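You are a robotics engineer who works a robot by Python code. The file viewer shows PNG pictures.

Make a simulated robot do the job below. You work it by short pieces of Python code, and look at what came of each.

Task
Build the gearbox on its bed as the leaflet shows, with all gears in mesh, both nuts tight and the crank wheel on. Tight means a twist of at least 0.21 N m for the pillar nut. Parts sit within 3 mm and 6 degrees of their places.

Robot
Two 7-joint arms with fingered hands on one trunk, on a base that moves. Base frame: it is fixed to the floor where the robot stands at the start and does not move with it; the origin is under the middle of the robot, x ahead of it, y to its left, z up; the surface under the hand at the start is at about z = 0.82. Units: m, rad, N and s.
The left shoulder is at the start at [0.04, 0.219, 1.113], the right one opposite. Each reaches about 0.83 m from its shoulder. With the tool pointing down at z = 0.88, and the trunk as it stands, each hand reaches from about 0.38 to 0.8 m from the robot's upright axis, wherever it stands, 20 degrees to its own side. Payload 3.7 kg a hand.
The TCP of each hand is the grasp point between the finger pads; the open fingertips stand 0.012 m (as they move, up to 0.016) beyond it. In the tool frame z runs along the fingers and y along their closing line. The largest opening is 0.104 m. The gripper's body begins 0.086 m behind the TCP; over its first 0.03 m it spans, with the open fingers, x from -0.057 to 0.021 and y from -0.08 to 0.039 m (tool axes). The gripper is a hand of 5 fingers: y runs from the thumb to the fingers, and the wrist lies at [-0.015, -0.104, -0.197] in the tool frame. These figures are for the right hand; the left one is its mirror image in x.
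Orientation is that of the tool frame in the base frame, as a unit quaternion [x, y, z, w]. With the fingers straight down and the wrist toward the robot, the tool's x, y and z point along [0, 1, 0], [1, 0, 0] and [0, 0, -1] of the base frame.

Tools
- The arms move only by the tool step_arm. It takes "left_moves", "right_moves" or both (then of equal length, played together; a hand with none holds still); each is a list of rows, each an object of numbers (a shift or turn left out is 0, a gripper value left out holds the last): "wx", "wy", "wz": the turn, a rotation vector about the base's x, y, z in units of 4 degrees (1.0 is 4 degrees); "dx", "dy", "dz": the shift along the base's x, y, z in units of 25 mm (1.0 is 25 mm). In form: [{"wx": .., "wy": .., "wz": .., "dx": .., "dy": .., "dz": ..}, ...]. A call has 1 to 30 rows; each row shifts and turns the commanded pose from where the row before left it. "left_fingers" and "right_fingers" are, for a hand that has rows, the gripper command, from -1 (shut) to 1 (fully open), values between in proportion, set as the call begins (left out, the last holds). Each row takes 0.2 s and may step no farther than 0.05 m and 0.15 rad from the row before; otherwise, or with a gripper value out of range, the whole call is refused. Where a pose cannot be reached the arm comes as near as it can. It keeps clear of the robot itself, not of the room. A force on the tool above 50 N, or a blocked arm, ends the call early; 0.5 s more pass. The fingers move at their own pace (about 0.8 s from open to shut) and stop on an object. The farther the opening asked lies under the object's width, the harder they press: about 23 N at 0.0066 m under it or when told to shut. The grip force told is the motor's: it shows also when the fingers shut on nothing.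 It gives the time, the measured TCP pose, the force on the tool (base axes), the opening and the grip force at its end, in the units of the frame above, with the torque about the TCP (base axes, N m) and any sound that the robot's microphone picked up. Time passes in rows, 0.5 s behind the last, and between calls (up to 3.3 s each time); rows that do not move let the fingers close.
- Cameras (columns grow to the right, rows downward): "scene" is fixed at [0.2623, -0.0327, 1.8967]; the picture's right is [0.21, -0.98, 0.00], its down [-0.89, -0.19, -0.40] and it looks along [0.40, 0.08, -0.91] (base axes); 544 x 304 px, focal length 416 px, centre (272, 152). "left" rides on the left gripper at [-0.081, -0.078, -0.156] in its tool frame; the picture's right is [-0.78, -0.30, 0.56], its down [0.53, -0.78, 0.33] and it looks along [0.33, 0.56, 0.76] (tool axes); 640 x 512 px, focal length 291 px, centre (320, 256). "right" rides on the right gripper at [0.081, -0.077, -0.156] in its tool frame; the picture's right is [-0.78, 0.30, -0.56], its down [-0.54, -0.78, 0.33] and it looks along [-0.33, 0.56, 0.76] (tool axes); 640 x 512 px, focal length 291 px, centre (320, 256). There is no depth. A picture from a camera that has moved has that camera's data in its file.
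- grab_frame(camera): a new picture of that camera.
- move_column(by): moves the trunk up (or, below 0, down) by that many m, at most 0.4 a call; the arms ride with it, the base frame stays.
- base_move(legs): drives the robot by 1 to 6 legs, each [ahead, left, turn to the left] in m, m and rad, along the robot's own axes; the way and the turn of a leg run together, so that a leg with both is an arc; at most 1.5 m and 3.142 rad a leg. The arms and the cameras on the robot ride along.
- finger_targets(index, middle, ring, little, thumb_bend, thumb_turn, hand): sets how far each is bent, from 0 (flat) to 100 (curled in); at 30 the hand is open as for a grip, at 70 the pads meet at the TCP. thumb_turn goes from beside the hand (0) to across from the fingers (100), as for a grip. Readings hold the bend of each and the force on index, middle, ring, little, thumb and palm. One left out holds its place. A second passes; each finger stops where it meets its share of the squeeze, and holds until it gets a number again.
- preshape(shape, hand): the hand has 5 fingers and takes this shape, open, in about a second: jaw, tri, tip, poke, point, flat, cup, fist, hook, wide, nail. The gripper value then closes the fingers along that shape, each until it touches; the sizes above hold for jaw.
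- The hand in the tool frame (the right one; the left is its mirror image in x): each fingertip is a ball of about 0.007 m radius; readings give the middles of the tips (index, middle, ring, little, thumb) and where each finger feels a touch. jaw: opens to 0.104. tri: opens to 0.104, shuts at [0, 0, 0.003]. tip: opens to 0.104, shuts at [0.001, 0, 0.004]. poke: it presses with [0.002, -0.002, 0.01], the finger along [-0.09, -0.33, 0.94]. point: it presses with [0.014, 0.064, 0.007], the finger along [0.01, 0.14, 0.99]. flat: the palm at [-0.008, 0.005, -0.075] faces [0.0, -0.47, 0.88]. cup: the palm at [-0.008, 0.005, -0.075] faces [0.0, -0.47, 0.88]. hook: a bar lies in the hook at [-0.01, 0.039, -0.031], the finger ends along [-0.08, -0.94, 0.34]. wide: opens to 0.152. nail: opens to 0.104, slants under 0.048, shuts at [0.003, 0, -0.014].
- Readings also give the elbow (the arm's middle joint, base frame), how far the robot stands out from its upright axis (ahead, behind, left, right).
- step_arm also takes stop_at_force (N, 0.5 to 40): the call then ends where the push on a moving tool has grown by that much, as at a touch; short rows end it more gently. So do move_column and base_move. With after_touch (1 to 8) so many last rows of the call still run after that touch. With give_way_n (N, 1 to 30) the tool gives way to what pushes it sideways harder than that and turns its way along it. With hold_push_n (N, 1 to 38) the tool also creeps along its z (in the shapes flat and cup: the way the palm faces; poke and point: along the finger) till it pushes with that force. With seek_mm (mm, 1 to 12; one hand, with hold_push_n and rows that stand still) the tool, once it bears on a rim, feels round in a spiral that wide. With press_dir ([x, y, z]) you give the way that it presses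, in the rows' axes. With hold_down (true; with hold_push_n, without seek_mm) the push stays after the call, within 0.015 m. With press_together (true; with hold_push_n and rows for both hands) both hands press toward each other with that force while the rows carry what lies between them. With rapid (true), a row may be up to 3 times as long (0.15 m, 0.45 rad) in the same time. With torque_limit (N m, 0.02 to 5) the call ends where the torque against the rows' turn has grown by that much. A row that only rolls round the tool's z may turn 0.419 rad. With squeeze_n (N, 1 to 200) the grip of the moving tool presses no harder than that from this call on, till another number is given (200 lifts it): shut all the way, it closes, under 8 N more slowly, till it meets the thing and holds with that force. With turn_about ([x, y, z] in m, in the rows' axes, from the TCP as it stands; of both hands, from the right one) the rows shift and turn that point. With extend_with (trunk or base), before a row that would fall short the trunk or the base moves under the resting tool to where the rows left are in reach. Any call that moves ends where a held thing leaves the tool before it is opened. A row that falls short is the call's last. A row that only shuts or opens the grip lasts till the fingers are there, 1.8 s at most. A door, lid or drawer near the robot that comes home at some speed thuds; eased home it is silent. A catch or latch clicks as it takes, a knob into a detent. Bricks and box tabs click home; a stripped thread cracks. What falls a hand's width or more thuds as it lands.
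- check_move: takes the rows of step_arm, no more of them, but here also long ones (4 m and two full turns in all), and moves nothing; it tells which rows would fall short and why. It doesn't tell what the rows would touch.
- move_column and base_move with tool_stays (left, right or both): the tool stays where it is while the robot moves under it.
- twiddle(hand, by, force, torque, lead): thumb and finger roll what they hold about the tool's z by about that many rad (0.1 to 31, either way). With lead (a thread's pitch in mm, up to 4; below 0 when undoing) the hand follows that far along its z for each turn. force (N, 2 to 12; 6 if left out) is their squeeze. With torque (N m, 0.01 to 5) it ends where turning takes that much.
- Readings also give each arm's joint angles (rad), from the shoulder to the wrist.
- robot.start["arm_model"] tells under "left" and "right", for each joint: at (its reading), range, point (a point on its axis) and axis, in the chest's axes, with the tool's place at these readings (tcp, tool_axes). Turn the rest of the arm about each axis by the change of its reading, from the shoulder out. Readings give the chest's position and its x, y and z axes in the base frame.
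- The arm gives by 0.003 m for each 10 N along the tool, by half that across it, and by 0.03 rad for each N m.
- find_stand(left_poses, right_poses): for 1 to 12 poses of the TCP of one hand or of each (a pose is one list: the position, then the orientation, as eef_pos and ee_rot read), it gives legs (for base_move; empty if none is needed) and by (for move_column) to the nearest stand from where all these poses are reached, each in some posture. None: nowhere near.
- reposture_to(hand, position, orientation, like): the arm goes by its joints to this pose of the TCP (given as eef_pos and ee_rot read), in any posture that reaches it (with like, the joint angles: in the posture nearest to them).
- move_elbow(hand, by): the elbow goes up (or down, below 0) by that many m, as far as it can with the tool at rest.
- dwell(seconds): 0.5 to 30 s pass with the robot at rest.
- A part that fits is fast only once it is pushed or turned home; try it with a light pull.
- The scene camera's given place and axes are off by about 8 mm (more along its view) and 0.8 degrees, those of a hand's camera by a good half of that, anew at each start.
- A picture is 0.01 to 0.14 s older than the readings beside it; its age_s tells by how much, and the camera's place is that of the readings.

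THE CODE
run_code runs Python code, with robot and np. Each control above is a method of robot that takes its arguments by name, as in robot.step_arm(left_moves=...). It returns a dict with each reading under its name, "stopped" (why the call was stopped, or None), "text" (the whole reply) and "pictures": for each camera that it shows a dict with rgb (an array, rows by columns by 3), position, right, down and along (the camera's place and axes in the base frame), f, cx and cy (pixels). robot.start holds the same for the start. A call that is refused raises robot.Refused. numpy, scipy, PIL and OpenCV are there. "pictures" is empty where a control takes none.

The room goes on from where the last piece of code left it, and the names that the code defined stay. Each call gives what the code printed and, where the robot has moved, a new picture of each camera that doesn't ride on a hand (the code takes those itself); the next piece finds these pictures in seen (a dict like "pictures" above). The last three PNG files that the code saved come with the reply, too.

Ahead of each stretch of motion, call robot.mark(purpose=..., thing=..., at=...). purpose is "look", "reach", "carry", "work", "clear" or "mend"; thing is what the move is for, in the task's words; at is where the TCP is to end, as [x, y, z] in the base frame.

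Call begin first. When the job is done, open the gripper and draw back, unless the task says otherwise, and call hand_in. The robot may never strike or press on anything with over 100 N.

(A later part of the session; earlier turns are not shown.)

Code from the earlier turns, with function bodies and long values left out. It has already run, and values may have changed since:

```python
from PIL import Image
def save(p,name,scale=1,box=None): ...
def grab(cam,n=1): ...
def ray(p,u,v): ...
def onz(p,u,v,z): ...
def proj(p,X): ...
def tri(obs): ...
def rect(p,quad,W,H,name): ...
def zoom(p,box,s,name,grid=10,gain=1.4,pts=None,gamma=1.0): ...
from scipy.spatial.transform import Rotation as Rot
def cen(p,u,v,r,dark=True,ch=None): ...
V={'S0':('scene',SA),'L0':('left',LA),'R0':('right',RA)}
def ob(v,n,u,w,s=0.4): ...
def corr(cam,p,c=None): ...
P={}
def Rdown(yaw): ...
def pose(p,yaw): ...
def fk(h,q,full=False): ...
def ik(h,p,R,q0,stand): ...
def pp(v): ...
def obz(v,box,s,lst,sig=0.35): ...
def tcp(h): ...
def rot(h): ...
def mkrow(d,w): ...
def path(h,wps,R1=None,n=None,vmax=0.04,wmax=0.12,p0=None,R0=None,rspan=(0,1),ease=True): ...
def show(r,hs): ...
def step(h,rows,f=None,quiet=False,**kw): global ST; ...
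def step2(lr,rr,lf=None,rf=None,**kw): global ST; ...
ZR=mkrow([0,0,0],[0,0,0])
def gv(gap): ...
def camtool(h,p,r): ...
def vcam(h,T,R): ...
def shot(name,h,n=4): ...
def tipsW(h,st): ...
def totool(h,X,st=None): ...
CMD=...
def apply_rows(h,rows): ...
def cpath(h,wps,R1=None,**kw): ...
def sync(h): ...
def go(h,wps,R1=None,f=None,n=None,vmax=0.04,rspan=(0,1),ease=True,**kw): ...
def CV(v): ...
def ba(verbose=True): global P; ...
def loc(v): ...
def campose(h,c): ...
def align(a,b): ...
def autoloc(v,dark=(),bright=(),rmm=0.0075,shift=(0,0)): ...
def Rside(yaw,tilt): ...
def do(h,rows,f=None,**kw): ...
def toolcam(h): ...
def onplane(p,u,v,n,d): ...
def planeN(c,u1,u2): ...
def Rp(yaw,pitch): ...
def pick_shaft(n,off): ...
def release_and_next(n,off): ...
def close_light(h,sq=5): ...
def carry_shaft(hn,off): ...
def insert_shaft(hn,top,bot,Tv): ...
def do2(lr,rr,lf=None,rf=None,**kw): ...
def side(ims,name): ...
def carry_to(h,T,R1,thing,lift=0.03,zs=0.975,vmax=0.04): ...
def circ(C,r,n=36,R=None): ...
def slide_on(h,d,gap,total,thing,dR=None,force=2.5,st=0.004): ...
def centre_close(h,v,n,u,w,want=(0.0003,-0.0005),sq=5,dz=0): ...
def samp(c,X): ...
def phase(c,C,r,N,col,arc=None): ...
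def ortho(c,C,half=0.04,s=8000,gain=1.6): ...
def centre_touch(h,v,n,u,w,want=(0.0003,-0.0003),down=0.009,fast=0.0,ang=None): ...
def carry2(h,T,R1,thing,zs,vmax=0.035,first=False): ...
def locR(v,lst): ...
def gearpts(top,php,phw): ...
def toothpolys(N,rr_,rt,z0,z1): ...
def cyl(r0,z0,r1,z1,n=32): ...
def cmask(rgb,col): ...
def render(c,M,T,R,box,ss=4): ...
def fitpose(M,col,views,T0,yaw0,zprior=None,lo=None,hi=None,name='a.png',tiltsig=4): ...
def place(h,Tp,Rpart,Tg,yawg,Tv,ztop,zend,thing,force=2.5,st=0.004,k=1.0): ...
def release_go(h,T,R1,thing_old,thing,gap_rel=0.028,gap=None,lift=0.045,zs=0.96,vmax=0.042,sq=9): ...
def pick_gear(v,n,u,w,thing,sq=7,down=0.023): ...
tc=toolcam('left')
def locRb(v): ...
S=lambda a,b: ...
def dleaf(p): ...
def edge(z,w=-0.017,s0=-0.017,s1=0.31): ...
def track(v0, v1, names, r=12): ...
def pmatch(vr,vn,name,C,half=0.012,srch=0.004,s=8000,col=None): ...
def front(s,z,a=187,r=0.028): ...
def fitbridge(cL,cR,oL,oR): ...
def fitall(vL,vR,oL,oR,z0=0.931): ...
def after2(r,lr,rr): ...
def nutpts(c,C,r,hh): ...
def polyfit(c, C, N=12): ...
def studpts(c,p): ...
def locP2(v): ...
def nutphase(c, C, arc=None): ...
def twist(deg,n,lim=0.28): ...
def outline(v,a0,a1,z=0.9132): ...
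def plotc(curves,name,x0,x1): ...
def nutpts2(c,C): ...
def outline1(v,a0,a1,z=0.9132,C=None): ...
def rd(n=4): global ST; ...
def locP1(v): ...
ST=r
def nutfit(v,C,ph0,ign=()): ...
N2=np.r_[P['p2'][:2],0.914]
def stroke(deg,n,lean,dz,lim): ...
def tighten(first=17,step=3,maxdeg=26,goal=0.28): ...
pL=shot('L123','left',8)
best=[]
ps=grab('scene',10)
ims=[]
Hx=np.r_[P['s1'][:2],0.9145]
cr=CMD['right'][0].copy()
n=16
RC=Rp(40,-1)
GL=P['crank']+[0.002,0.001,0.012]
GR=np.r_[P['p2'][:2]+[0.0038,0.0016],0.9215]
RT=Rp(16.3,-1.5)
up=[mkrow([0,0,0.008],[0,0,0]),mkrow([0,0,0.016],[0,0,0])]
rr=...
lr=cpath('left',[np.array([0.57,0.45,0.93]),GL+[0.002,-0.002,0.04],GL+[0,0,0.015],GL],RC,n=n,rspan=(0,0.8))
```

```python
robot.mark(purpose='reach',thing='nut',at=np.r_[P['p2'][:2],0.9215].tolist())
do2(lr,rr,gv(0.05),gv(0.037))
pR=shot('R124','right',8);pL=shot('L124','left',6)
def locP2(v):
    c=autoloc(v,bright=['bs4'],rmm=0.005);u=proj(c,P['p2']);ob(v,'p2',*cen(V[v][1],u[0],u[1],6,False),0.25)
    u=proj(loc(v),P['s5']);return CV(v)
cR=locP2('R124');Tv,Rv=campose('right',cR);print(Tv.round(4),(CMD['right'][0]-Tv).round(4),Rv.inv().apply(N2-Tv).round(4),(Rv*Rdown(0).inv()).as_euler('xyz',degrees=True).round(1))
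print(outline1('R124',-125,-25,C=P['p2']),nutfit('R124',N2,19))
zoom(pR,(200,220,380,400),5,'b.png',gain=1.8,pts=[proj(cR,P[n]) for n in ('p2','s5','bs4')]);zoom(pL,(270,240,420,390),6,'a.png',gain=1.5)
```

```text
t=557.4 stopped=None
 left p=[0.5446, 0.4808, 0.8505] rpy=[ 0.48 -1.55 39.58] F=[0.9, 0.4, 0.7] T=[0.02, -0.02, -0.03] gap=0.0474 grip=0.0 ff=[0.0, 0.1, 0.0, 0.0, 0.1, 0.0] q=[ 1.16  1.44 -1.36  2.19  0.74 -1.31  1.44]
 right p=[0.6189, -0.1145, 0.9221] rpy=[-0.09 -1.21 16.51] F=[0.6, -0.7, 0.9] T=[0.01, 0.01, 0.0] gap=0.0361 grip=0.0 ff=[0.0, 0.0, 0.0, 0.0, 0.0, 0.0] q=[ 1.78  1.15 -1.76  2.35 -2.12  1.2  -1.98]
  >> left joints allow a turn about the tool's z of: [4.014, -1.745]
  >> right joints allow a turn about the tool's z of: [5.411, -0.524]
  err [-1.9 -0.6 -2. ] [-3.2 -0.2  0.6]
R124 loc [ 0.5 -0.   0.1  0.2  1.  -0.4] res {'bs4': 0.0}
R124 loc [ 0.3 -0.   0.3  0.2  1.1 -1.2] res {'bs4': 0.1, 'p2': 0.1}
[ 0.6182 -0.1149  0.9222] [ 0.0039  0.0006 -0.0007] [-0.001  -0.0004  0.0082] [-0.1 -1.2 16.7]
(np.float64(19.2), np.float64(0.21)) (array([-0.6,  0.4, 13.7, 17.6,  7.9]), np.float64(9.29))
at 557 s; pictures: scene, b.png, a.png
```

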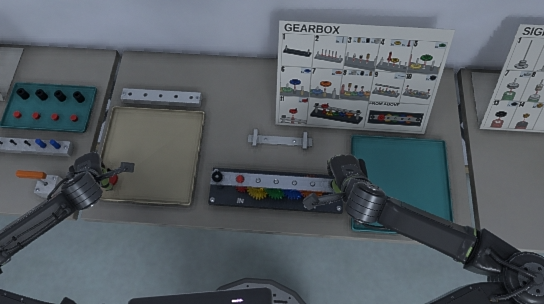

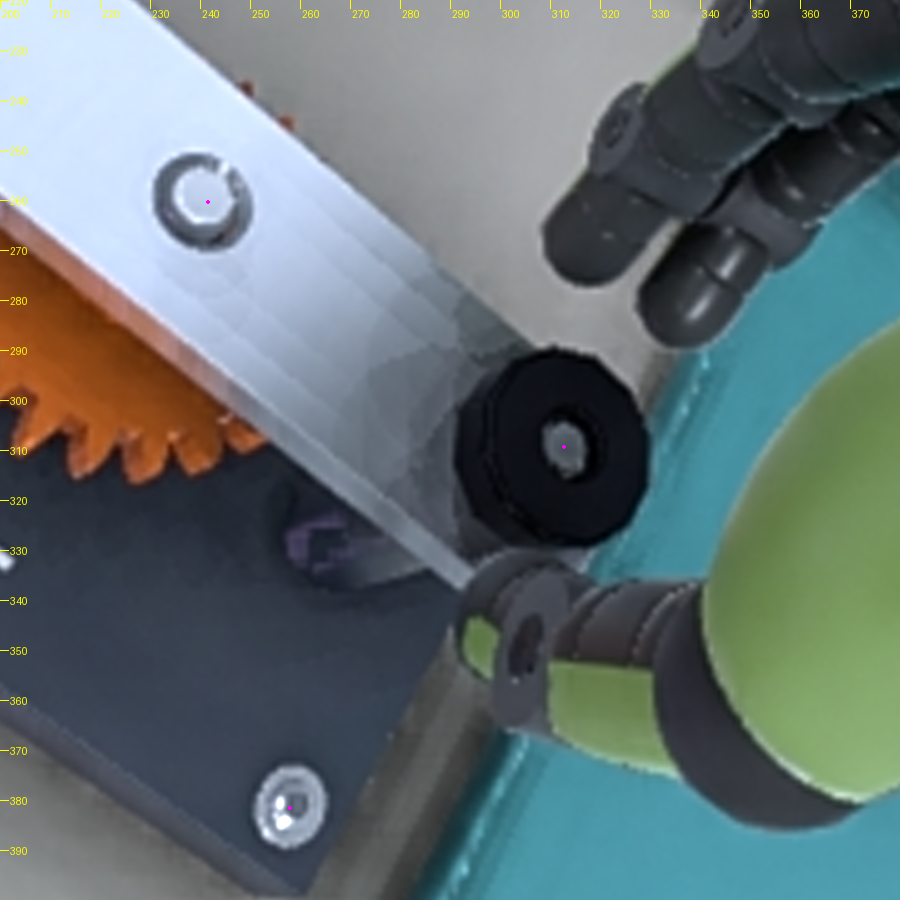

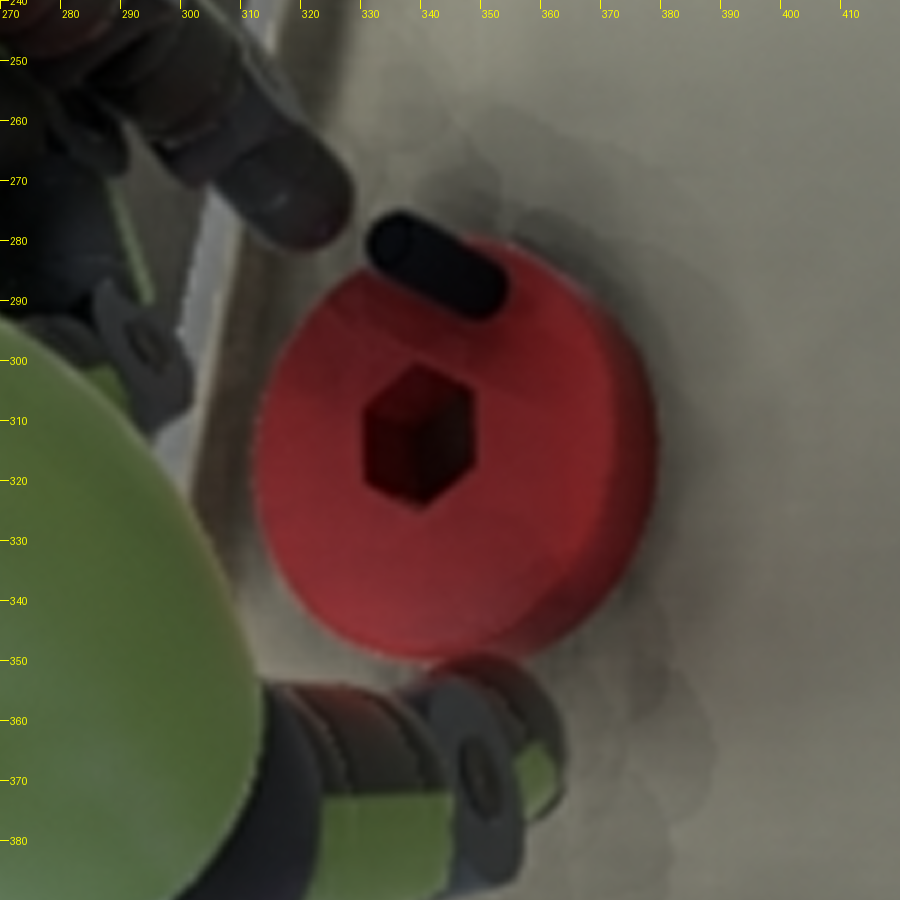

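```python
robot.mark(purpose='work',thing='nut',at=np.r_[P['p2'][:2],0.913].tolist())
do('right',[mkrow([0.0,-0.0005,-0.005],[0,0,-np.radians(1.2)]),mkrow([0,0,-0.004],[0,0,0])])
pR=shot('R125',"right",4);cR=locP2('R125');Tv,Rv=campose('right',cR);t_=Rv.inv().apply(N2-Tv);print(Tv.round(4),t_.round(4))
assert abs(t_[0]+0.0005)<0.001 and abs(t_[1])<0.0015 and -0.0022<t_[2]<0.0003
do('right',[ZR]*11,-1,squeeze_n=200)
print(ST['right_fingertips'])
log=tighten();rd(2);print(log)
pR=shot('R126','right',2)
do('right',[ZR],gv(0.038))
pR2=shot('R127','right',8);cR=locP2('R127');print(outline1('R127',-145,-45,C=P['p2']),nutfit('R127',N2,15))
side([zoom(pR,(280,265,360,345),7,None,gain=2.2,gamma=0.8),ortho(cR,N2-[0,0,0.0008],0.02,14000,2.5)],'a.png')
```

```text
t=558.2 stopped=None
 right p=[0.618, -0.1162, 0.9129] rpy=[-0.18 -1.28 15.53] F=[-0.5, 0.5, 0.6] T=[0.0, -0.02, -0.03] gap=0.0361 grip=0.0 ff=[0.0, 0.0, 0.0, 0.0, 0.0, 0.0] q=[ 1.74  1.15 -1.78  2.35 -2.17  1.19 -1.94]
  >> right joints allow a turn about the tool's z of: [5.411, -0.524]
  err [-4.1 -1.4  0.4]
R125 loc [ 0.2  0.2 -0.  -0.5  0.5 -0.3] res {'bs4': 0.0}
R125 loc [-0.1  0.3  0.3 -0.4  0.6 -1.6] res {'bs4': 0.2, 'p2': 0.1}
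[ 0.6181 -0.116   0.9119] [ 0.0001  0.0003 -0.0021]
t=561.0 stopped=None
 right p=[0.6183, -0.1164, 0.9132] rpy=[-0.18 -1.28 15.53] F=[0.2, 1.3, -0.5] T=[0.02, -0.02, -0.04] gap=0.0171 grip=23.2 ff=[9.9, 12.8, 0.0, 0.0, 21.6, 0.0] q=[ 1.74  1.15 -1.78  2.35 -2.17  1.19 -1.94]
  >> left_mean force: [0.01, 0.1, 0.04]
  >> right_mean force: [0.2, 0.59, 0.16]
  >> right_touch: [[0.0062, 0.0121, 0.0039], [-0.0068, 0.0128, 0.0047], -, -, [-0.0003, -0.0139, 0.0033]]
  >> right joints allow a turn about the tool's z of: [5.411, -0.524]
  err [-3.8 -1.6  0.7]
[[0.0097, 0.0154, 0.0039], [-0.0086, 0.0164, 0.0037], [-0.0244, -0.0051, -0.0645], [-0.037, -0.0065, -0.0706], [0.0014, -0.0176, 0.0031]]
t=563.0 stopped=None
 right p=[0.6177, -0.1143, 0.9124] rpy=[ 0.09 -1.38 -0.81] F=[-0.3, 5.2, -0.1] T=[0.02, -0.03, 0.21] gap=0.0161 grip=22.9 ff=[13.1, 13.8, 0.0, 0.1, 23.2, 0.1] q=[ 1.73  1.04 -1.76  2.37 -2.23  1.43 -1.6 ]
  >> right_touch: [[0.0058, 0.0119, 0.004], [-0.0069, 0.0126, 0.0043], -, -, [-0.002, -0.0142, 0.0035]]
  >> right joints allow a turn about the tool's z of: [5.061, -0.873]
  err [-4.5  1.6  0.5]
[0.0087, 0.0144, 0.0037] [-0.007, 0.0173, 0.0036] [-0.0028, -0.0185, 0.003] F tool [ 5.2 -0.4  0.1]
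t=563.5 stopped=None
 right p=[0.6177, -0.1147, 0.9121] rpy=[ 0.13 -1.37 -3.73] F=[-1.3, 1.9, 0.2] T=[-0.01, 0.04, 0.27] gap=0.0171 grip=23.1 ff=[13.9, 12.2, 0.0, 0.0, 22.7, 0.1] q=[ 1.72  1.02 -1.76  2.37 -2.23  1.47 -1.54]
  >> right_touch: [[0.0066, 0.0119, 0.0044], [-0.0072, 0.0137, 0.0042], -, -, [-0.0013, -0.0138, 0.0027]]
  >> right joints allow a turn about the tool's z of: [5.061, -0.873]
  err [-4.5  1.4  0.3]
[0.0095, 0.0141, 0.0038] [-0.0091, 0.0176, 0.0044] [-0.0016, -0.0176, 0.0037] F tool [ 1.8 -1.4 -0.2]
t=564.2 stopped=None
 right p=[0.6199, -0.1138, 0.9121] rpy=[ 0.25 -1.45 -6.97] F=[7.2, 9.8, 0.1] T=[0.0, 0.06, 0.08] gap=0.0175 grip=22.7 ff=[6.5, 11.9, 0.0, 0.1, 14.0, 0.1] q=[ 1.72  1.   -1.75  2.36 -2.23  1.51 -1.48]
  >> right_touch: [[0.0049, 0.0087, 0.0034], [-0.0092, 0.0118, 0.0039], -, -, [0.0095, -0.0072, -0.0008]]
  >> right joints allow a turn about the tool's z of: [5.061, -1.047]
  err [-2.3  2.5  0.4]
[0.0079, 0.0116, 0.0029] [-0.0108, 0.0154, 0.0044] [0.0135, -0.0095, -0.0001] F tool [10.6  6.   0.1]
Tz [0.07, 0.01] mean [ 0.025 -0.005  0.04 ] F [12.6  7.   0.1] grip 23.1 [0.0, 12.3, 0.0, 0.0, 20.4, 0.1] [0.0077, 0.0102, 0.0041] [0.0129, 0.006, -0.0048]
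[(17, 0.21), (20, 0.27), (23, 0.08)]
t=567.5 stopped=None
 right p=[0.6228, -0.1178, 0.9145] rpy=[ 0.06 -2.03 -7.87] F=[1.1, 0.1, -0.7] T=[0.02, 0.0, 0.03] gap=0.0415 grip=0.0 ff=[0.0, 0.0, 0.0, 0.1, 0.0, 0.1] q=[ 1.72  0.99 -1.75  2.35 -2.23  1.52 -1.48]
  >> left_mean force: [0.17, -0.09, 0.07]
  >> right_mean force: [3.97, -1.25, 3.89]
  >> right joints allow a turn about the tool's z of: [5.061, -1.047]
  err [ 0.6 -1.5  2.8]
R127 loc [ 0.5  0.1  0.  -0.3  1.1 -0.5] res {'bs4': 0.0}
R127 loc [ 0.   0.3  0.4 -0.1  1.5 -2.2] res {'bs4': 0.3, 'p2': 0.1}
(np.float64(9.8), np.float64(0.18)) (array([-0.5,  0.2, 13.6, 11.2,  8.4]), np.float64(5.15))
at 567 s; pictures: scene, a.png
```

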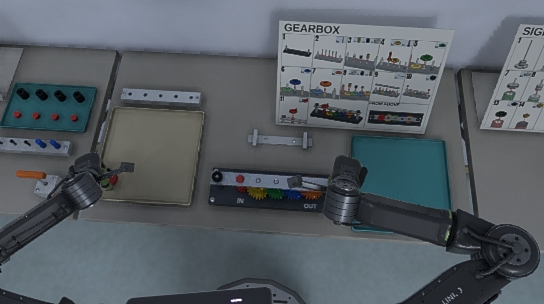

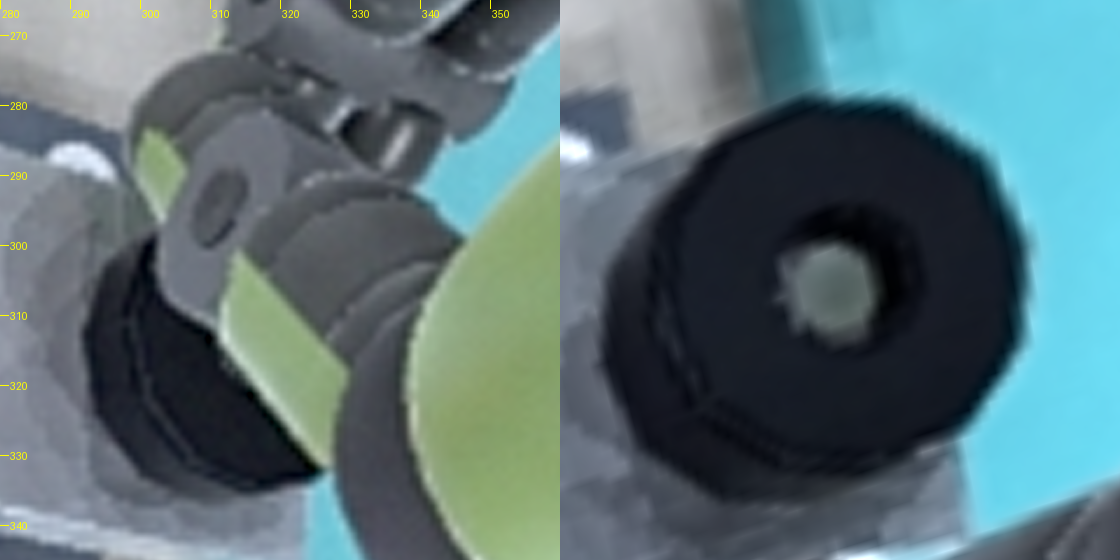

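```python
c=CV('L124');Tv,Rv=campose('left',c);print(Tv.round(4),CMD['left'][0].round(4))
u=(270+419.5/6,240+436/6)
print(tri([(c,*u),(CV('L66'),*(np.array(proj(CV('L66'),P['crank']))+[-65,-55]+np.array([1107-864,195])/3.6)),(CV('L47'),*(np.array(proj(CV('L47'),P['crank']))+[-65,-55]+np.array([670-432,195])/3.6))]))
for z in (0.009,0.010,0.011,0.012): print(onz(tc,*u,z).round(4))
hexpx=[(420,362),(474,378),(476,467),(421,510),(363,488),(362,400)]
for z in (0.8395,0.8405):
    Q=np.array([onz(c,270+a/6,240+b/6,z) for a,b in hexpx]);C=Q.mean(0);d=Q-C
    print(C.round(4),np.linalg.norm(d,axis=1).round(4),(np.degrees(np.arctan2(d[:,1],d[:,0]))%60).round(1))
hb=onz(c,270+480/6,240+290/6,0.8405);print('handle',(hb-C).round(4))
ortho(c,C,0.035,10000,1.6).save('a.png')
```

```text
[0.5438 0.4793 0.8508] [0.5465 0.4814 0.8525]
(array([0.54524895, 0.48042316, 0.8378213 ]), [array([-0.4,  1.4]), array([-0.2, -0.5]), array([-0.3, -1.2])])
[-0.0027  0.0004  0.009 ]
[-0.0022  0.0009  0.01  ]
[-0.0017  0.0013  0.011 ]
[-0.0013  0.0018  0.012 ]
[0.5463 0.4794 0.8395] [0.008  0.0088 0.0084 0.0084 0.0089 0.0089] [16.4 24.6 16.2 19.8 23.9 15.8]
[0.5462 0.4788 0.8405] [0.008  0.0088 0.0084 0.0083 0.0089 0.0088] [16.4 24.6 16.2 19.8 23.9 15.8]
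handle [ 0.0168 -0.003  -0.    ]
at 567 s; pictures: a.png
```

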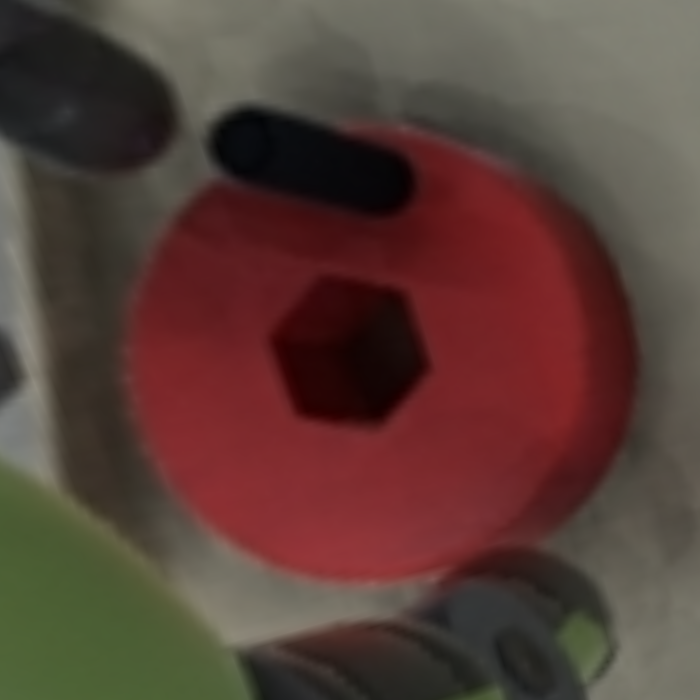

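```python
pL=shot('L128','left',12)
ims=[]
for v,Cc in [('L48',P['crank']+[0.0018,0,0]),('L47',P['crank']+[0.0006,-0.0008,0]),('L66',P['crank']+[-0.0004,-0.0022,0]),('L128',C)]:
    im=ortho(CV(v),Cc,0.013,13000,1.0);a=np.asarray(im).astype(float)[...,0];a=np.clip(a/np.percentile(a,95),0,1)**0.6*255;ims.append(Image.fromarray(a.astype(np.uint8)).convert('RGB'))
side(ims,'a.png')
def hexphase(c,C,r0=0.0055,r1=0.0105,dark=True):
    t=np.linspace(0,2*np.pi,360,endpoint=False);rs=np.linspace(r0,r1,41)
    I=np.stack([samp(c,circ(C,r_,360))[0][:,0] for r_ in rs]);lo=I[:5].mean(0);hi=I[-5:].mean(0)
    m=np.clip((hi-I)/(hi-lo+1e-6),0,1).sum(0)*(rs[1]-rs[0])+r0
    A=np.c_[np.ones(360),np.cos(t),np.sin(t),np.cos(2*t),np.sin(2*t),np.cos(6*t),np.sin(6*t)];k=np.linalg.lstsq(A,m,rcond=None)[0]
    return round(np.degrees(np.arctan2(k[6],k[5]))/6%60,1),(np.hypot(k[5],k[6])*1e3).round(2),(k[:3]*1e3).round(2)
for v,Cc in [('L48',P['crank']+[0.0018,0,0]),('L47',P['crank']+[0.0006,-0.0008,0]),('L66',P['crank']+[-0.0004,-0.0022,0]),('L128',C)]: print(v,hexphase(CV(v),Cc))
```

```text
L48 (np.float64(19.4), np.float64(0.37), array([ 7.62,  0.09, -0.02]))
L47 (np.float64(20.3), np.float64(0.35), array([ 7.66,  0.05, -0.05]))
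L66 (np.float64(19.8), np.float64(0.32), array([ 7.51, -0.1 ,  0.24]))
L128 (np.float64(20.2), np.float64(0.32), array([ 7.53, -0.31,  0.32]))
at 567 s; pictures: a.png
```

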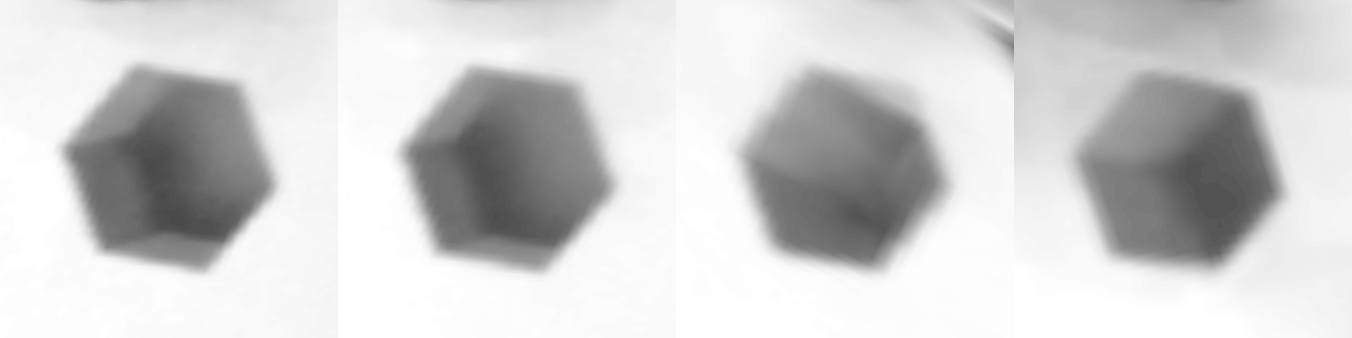

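```python
cr=CMD['right'][0].copy();cl=CMD['left'][0].copy();WR=np.array([0.624,-0.225,0.99]);RWR=Rot.from_euler('x',30,degrees=True)*Rdown(19);n=10
rr=[mkrow([0,0,0.008],[0,0,0]),mkrow([0,0,0.016],[0,0,0])]+path('right',[cr+[0,-0.03,0.05],WR],RWR,p0=cr+[0,0,0.024],R0=CMD['right'][1],n=n-2,rspan=(0,1))
lr=cpath('left',[cl+[0.0016,0.0004,-0.004],cl+[0.0016,0.0004,-0.012]],n=n)
for r_ in (lr,rr): print(max(np.hypot(np.hypot(r['dx'],r['dy']),r['dz']) for r in r_)*0.025,max(np.hypot(np.hypot(r['wx'],r['wy']),r['wz']) for r in r_)*4)
robot.mark(purpose='reach',thing='crank wheel',at=(cl+[0.0016,0.0004,-0.012]).tolist())
do2(lr,rr)
pL=shot('L129','left',6);pR=shot('R129','right',8)
zoom(pL,(270,240,420,390),6,'a.png',gain=1.5);zoom(pR,(0,150,260,380),4.5,'b.png',gain=1.4)
```

```text
0.001590594040744242 0.0
0.01996576012619752 6.524082930158147
t=570.7 stopped=None
 left p=[0.5466, 0.4803, 0.8379] rpy=[ 0.42 -1.45 39.94] F=[0.3, -0.2, 0.2] T=[-0.01, -0.03, -0.01] gap=0.0477 grip=0.0 ff=[0.0, 0.0, 0.0, 0.0, 0.0, 0.0] q=[ 1.15  1.43 -1.4   2.17  0.7  -1.28  1.48]
 right p=[0.6198, -0.2266, 0.9898] rpy=[28.4  -9.16 16.71] F=[-0.7, 0.5, -0.2] T=[0.03, -0.01, 0.0] gap=0.0394 grip=0.0 ff=[0.0, 0.0, 0.0, 0.0, 0.0, 0.1] q=[ 1.74  1.7  -1.63  2.1  -1.24  0.78 -2.88]
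  >> left joints allow a turn about the tool's z of: [4.014, -1.745]
  >> right joints allow a turn about the tool's z of: [5.934, 0.0]
  err [-1.5 -1.5 -2.6] [-4.2 -1.6 -0.2]
at 571 s; pictures: scene, a.png, b.png
```

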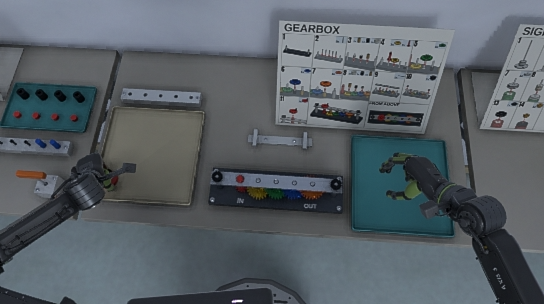

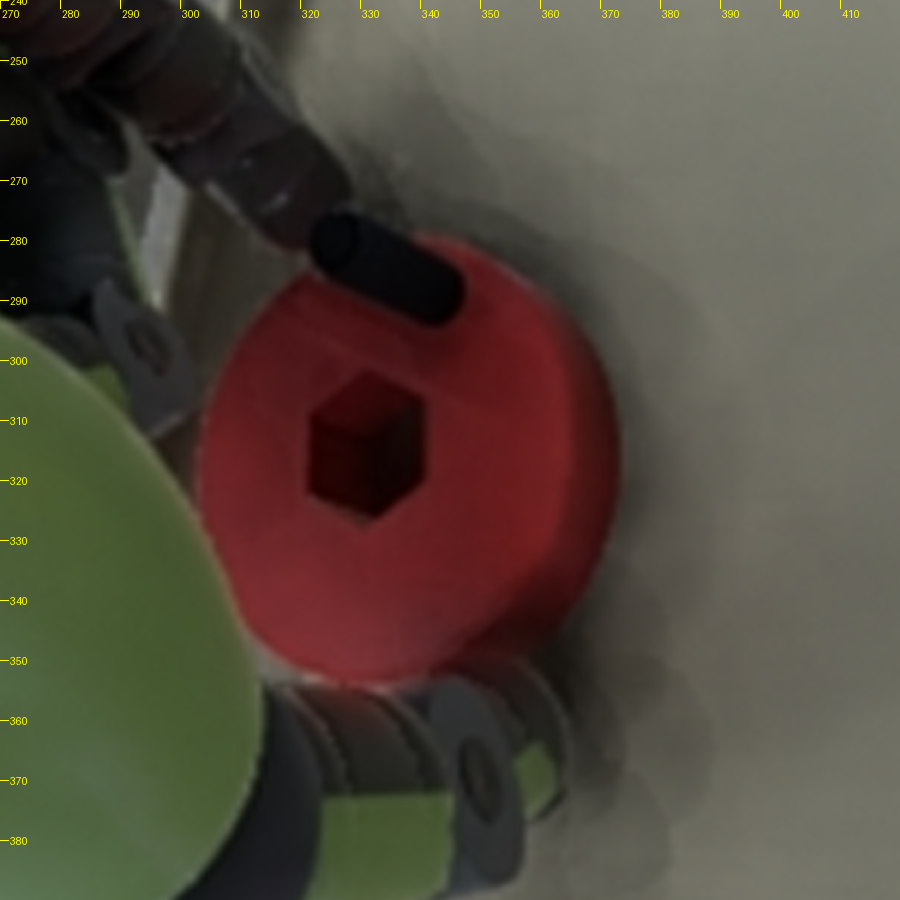

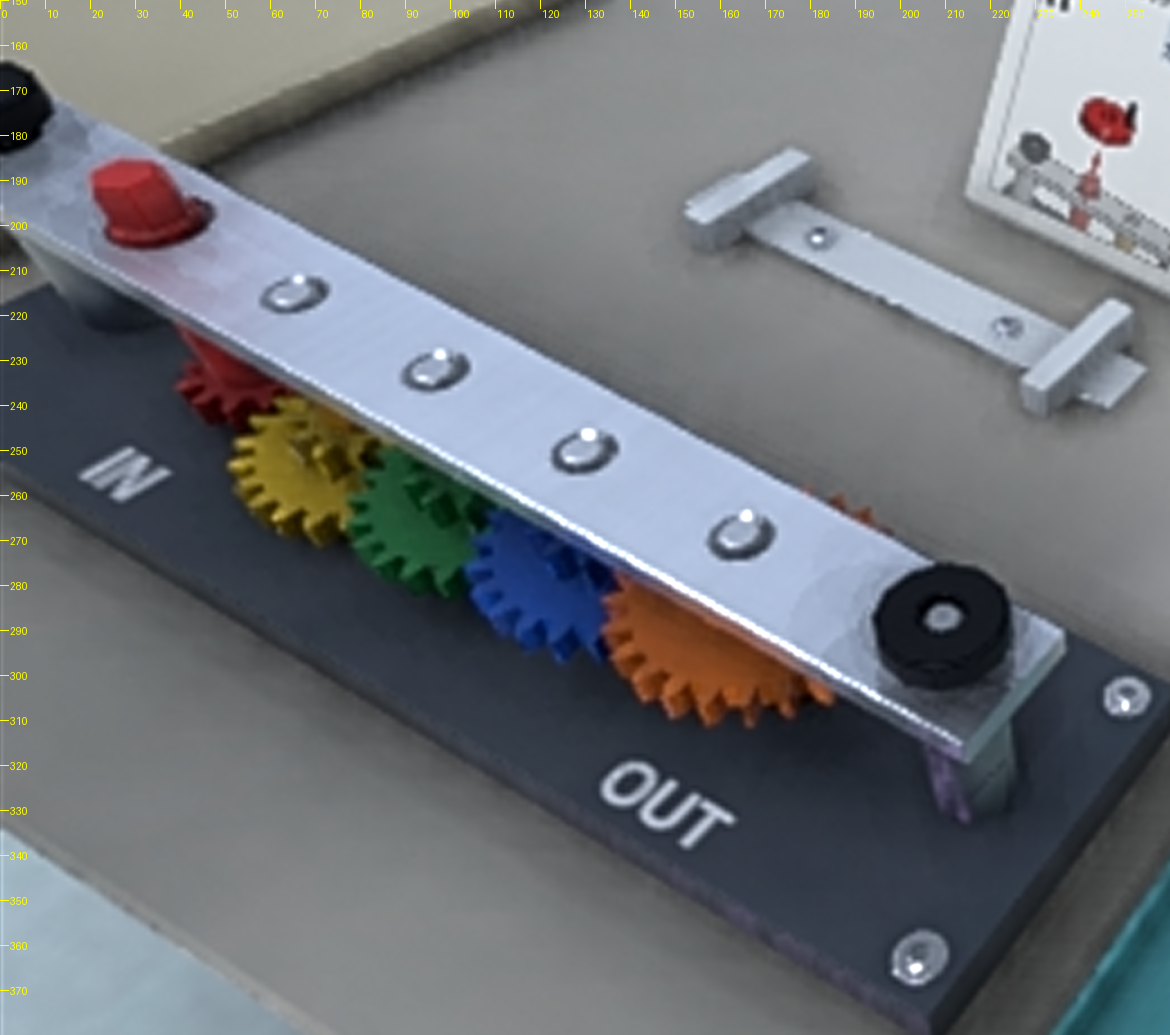

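```python
print([onz(tc,331.2,314,z).round(4).tolist() for z in (-0.002,0,0.002)])
do('left',[mkrow([-0.0003,-0.0002,-0.0008],[0,0,0])]+[ZR]*5,-1,squeeze_n=8)
print(ST['left_fingertips'])
pL=shot('L130','left',4);zoom(pL,(270,240,420,390),6,'a.png',gain=1.5)
print(robot.check_move(left_moves=cpath('left',[CMD['left'][0]+[0,0,0.06],np.array([0.58,0.25,0.97]),P['s1']+[0,0,0.035]],Rp(-32,-1)))['text'][:300])
```

```text
[[-0.0019, -0.0024, -0.002], [-0.0009, -0.0015, 0.0], [0.0001, -0.0005, 0.002]]
t=572.6 stopped=None
 left p=[0.546, 0.4801, 0.839] rpy=[ 0.42 -1.45 39.94] F=[-1.0, 0.0, 0.3] T=[-0.01, -0.01, -0.02] gap=0.0418 grip=8.0 ff=[7.5, 0.0, 0.0, 0.1, 7.5, 0.1] q=[ 1.15  1.43 -1.4   2.17  0.7  -1.28  1.48]
  >> left_mean force: [0.03, -0.05, 0.42]
  >> left_touch: [[-0.0005, 0.0245, 0.0045], -, -, -, [-0.0001, -0.0246, 0.0037]]
  >> right_mean force: [0.15, -0.14, -0.05]
  >> left joints allow a turn about the tool's z of: [4.014, -1.745]
  err [-1.8 -1.5 -0.7]
[[0.0002, 0.0284, 0.0038], [0.0084, -0.0031, -0.0574], [0.025, -0.0059, -0.0648], [0.0353, -0.0057, -0.0692], [0.0, -0.0287, 0.0025]]
every row is in reach
left fingertips at the last pose, as now bent (base frame): [[0.61, 0.104, 0.931], [0.587, 0.129, 0.992], [0.593, 0.144, 0.998], [0.599, 0.153, 1.003], [0.562, 0.134, 0.93]]
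at 573 s; pictures: scene, a.png
```

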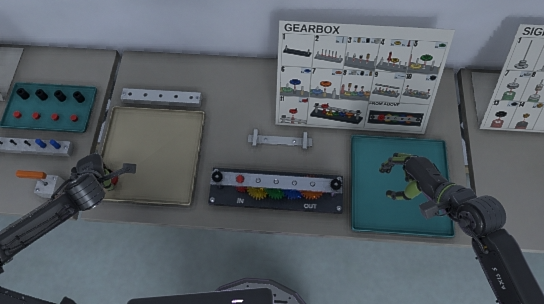

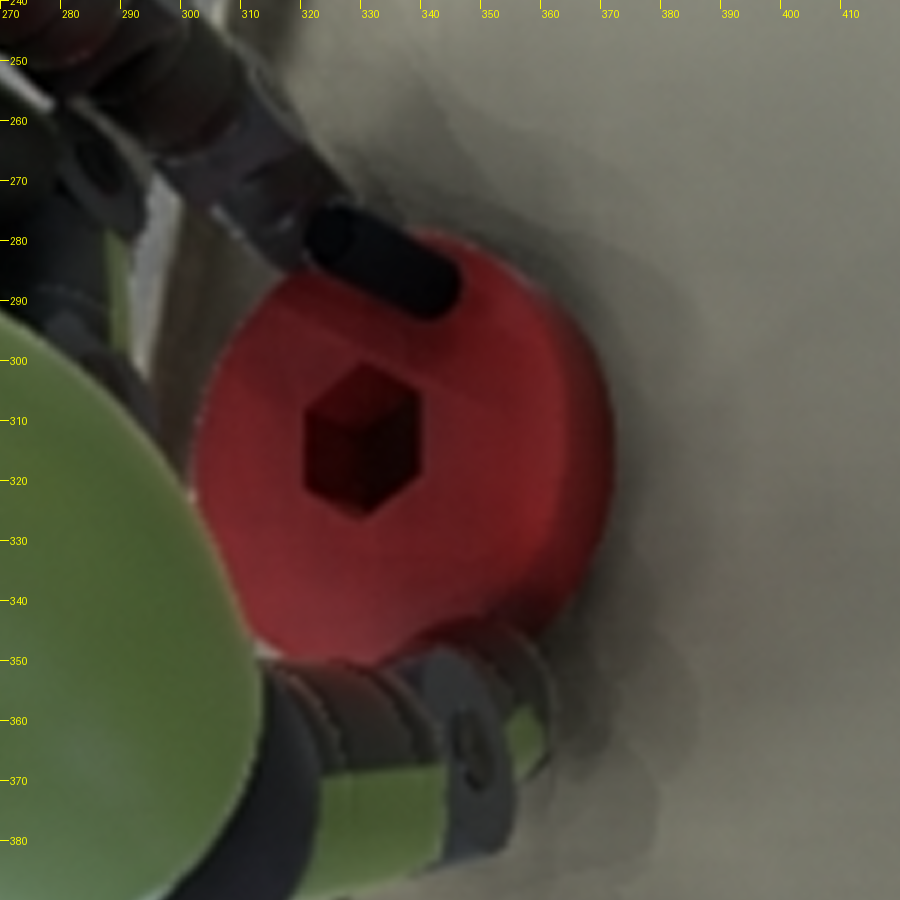

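```python
carry2('left',np.r_[P['s1'][:2]+[0.0022,0.001],0.937],Rp(-32,-1),'crank wheel',0.972,vmax=0.028,first=True)
pL=shot('L131','left',6);pR=shot('R131','right',8)
cL=CV('L131');cR=CV('R131')
zoom(pL,(260,150,560,420),4,'a.png',gain=1.4,grid=20,pts=[proj(cL,P[n]) for n in ('s2','s3','s4','s5','p2','bs2','bs4')]);zoom(pR,(0,130,110,240),9,'b.png',gain=1.4)
```

```text
t=579.5 stopped=None
 left p=[0.589, 0.1187, 0.9347] rpy=[  0.45  -1.56 -32.46] F=[-0.2, 0.4, -0.4] T=[-0.01, 0.01, -0.02] gap=0.0414 grip=7.8 ff=[7.5, 0.0, 0.1, 0.1, 7.5, 0.0] q=[ 1.38  0.66 -1.3   2.17  1.05 -1.31  0.8 ]
  >> left_touch: [[0.0005, 0.0242, 0.0042], -, -, -, [-0.0003, -0.0244, 0.0033]]
  >> left joints allow a turn about the tool's z of: [3.665, -2.793]
  err [-1.6 -2.7 -2.3]
[0.0002, 0.0284, 0.0038] [0.0, -0.0287, 0.0025]
at 580 s; pictures: scene, a.png, b.png
```

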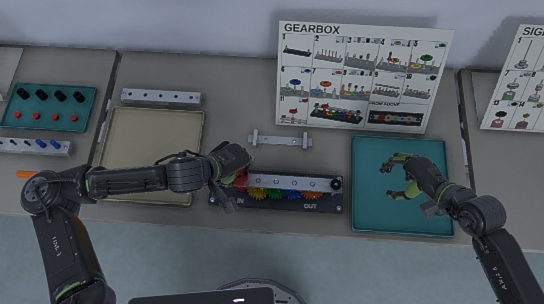

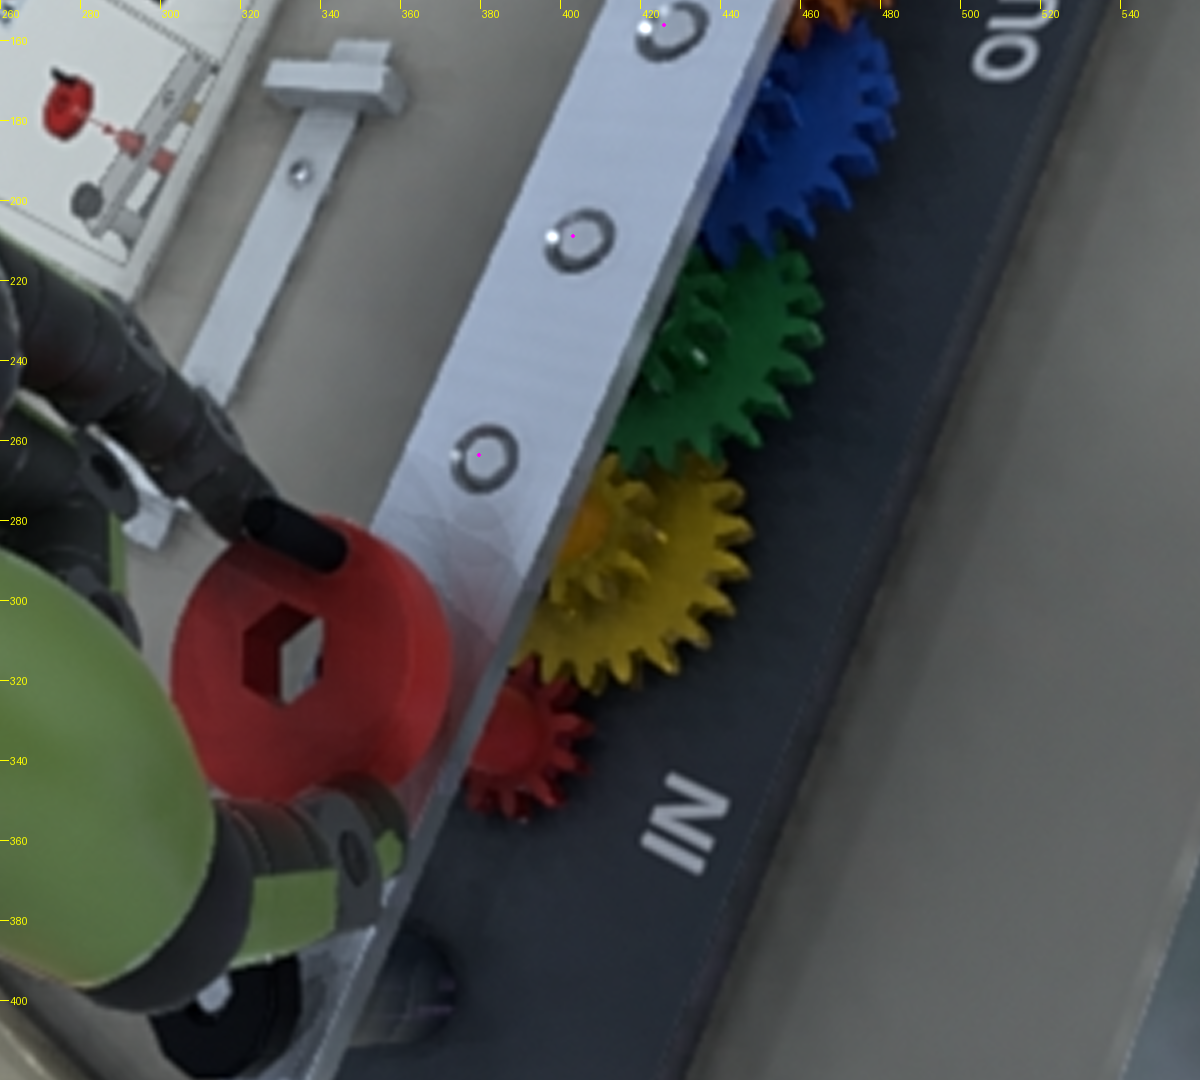

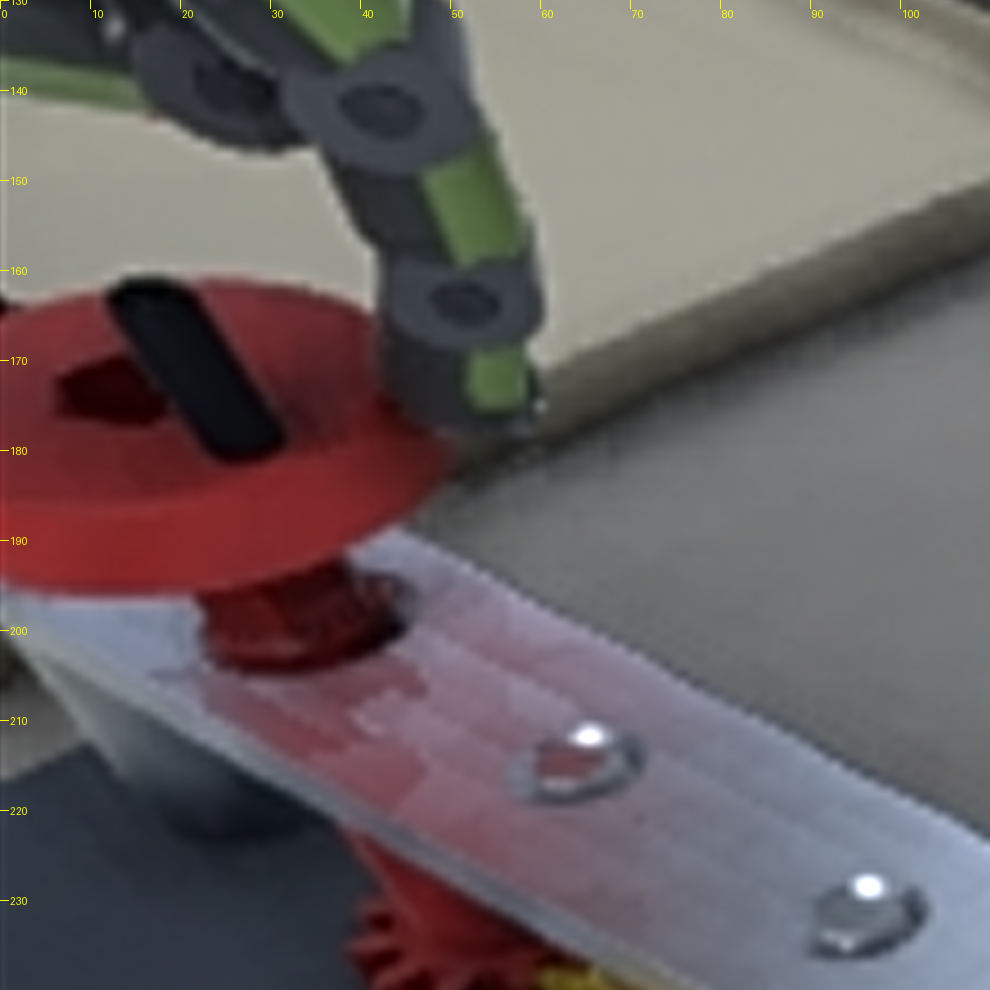

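```python
obz('L131',(260,150),4,[('s2',484,458),('s3',579,240),('s4',672,29)])
c=CV('L131')
print({n:np.round(proj(c,P[n]),1) for n in P if n in('s1','s2','s3','s4','s5','p1','p2','bs1','bs2','bs3','bs4','IN','OUT')})
zoom(V['L131'][1],(160,60,560,460),2.5,'a.png',grid=50)
zoom(V['R131'][1],(0,100,300,400),3.3,'b.png',grid=50)
```

```text
{'bs1': array([320.4, 388.4]), 'bs2': array([395. , 447.7]), 'bs3': array([451.1,  90.4]), 'bs4': array([543.6,  78.8]), 'p1': array([312.5, 395.4]), 'p2': array([471.5,  33.8]), 's1': array([354.5, 321. ]), 's2': array([379.6, 263.8]), 's3': array([403.2, 208.9]), 's4': array([426.1, 156.3]), 's5': array([448.2, 106.1]), 'IN': array([430. , 354.1]), 'OUT': array([513.5, 152.9])}
at 580 s; pictures: a.png, b.png
```

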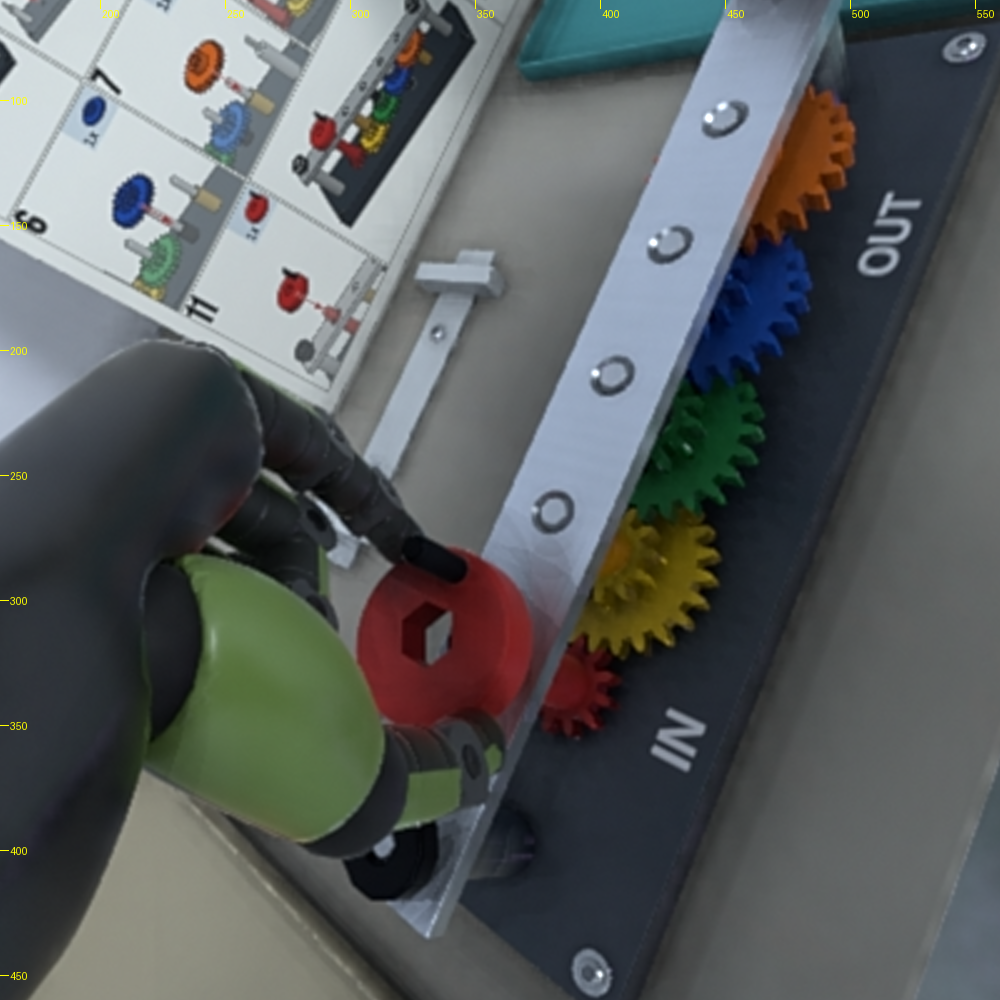

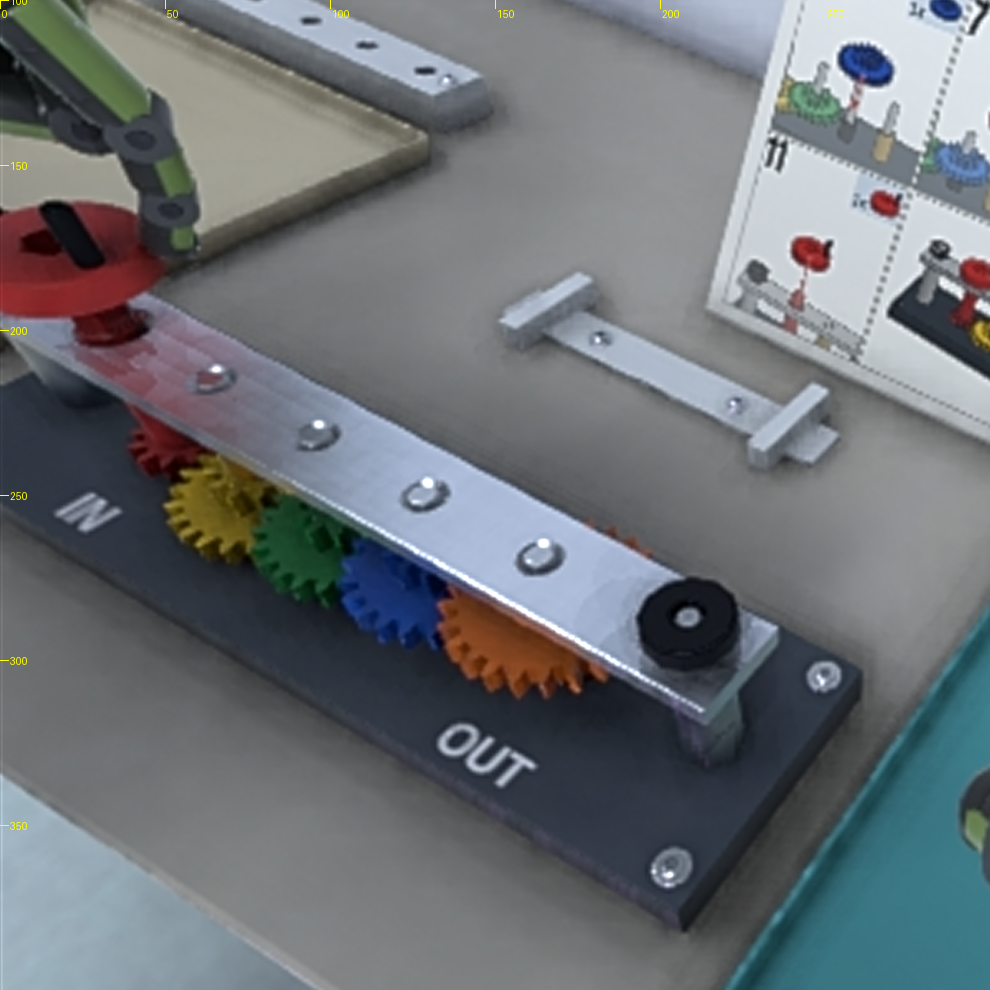

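```python
obz('L131',(160,60),2.5,[('s5',724,118),('bs4',963,47),('bs2',592,973)])
loc('L131')
obz('R131',(0,100),3.3,[('s2',213,377),('s3',318,435),('s4',425,494),('s5',540,555),('p2',688,617)])
locRb('R131')
cl=CV('L131');cr=CV('R131')
zoom(V['L131'][1],(290,265,390,365),10,'a.png',grid=10,gain=2)
zoom(V['R131'][1],(0,145,80,225),12,'b.png',grid=10,gain=2)
print(cl['position'],cr['position'])
```

```text
L131 loc [-0.6 -0.6  0.2  1.  -2.4  0.9] res {'s2': 0.4, 's3': 0.2, 's4': 0.5, 's5': 0.4, 'bs4': 0.4, 'bs2': 0.1}
R131 loc [ 0.5  0.3 -0.2  2.1 -1.7 -4.4] res {'s2': 0.4, 's3': 0.4, 's4': 0.3, 's5': 0.4, 'p2': 0.4, 'bs4': 0.4, 'bs3': 0.2}
[0.47974433 0.09531764 1.08606192] [ 0.51872063 -0.2594561   1.14739576]
at 580 s; pictures: a.png, b.png
```

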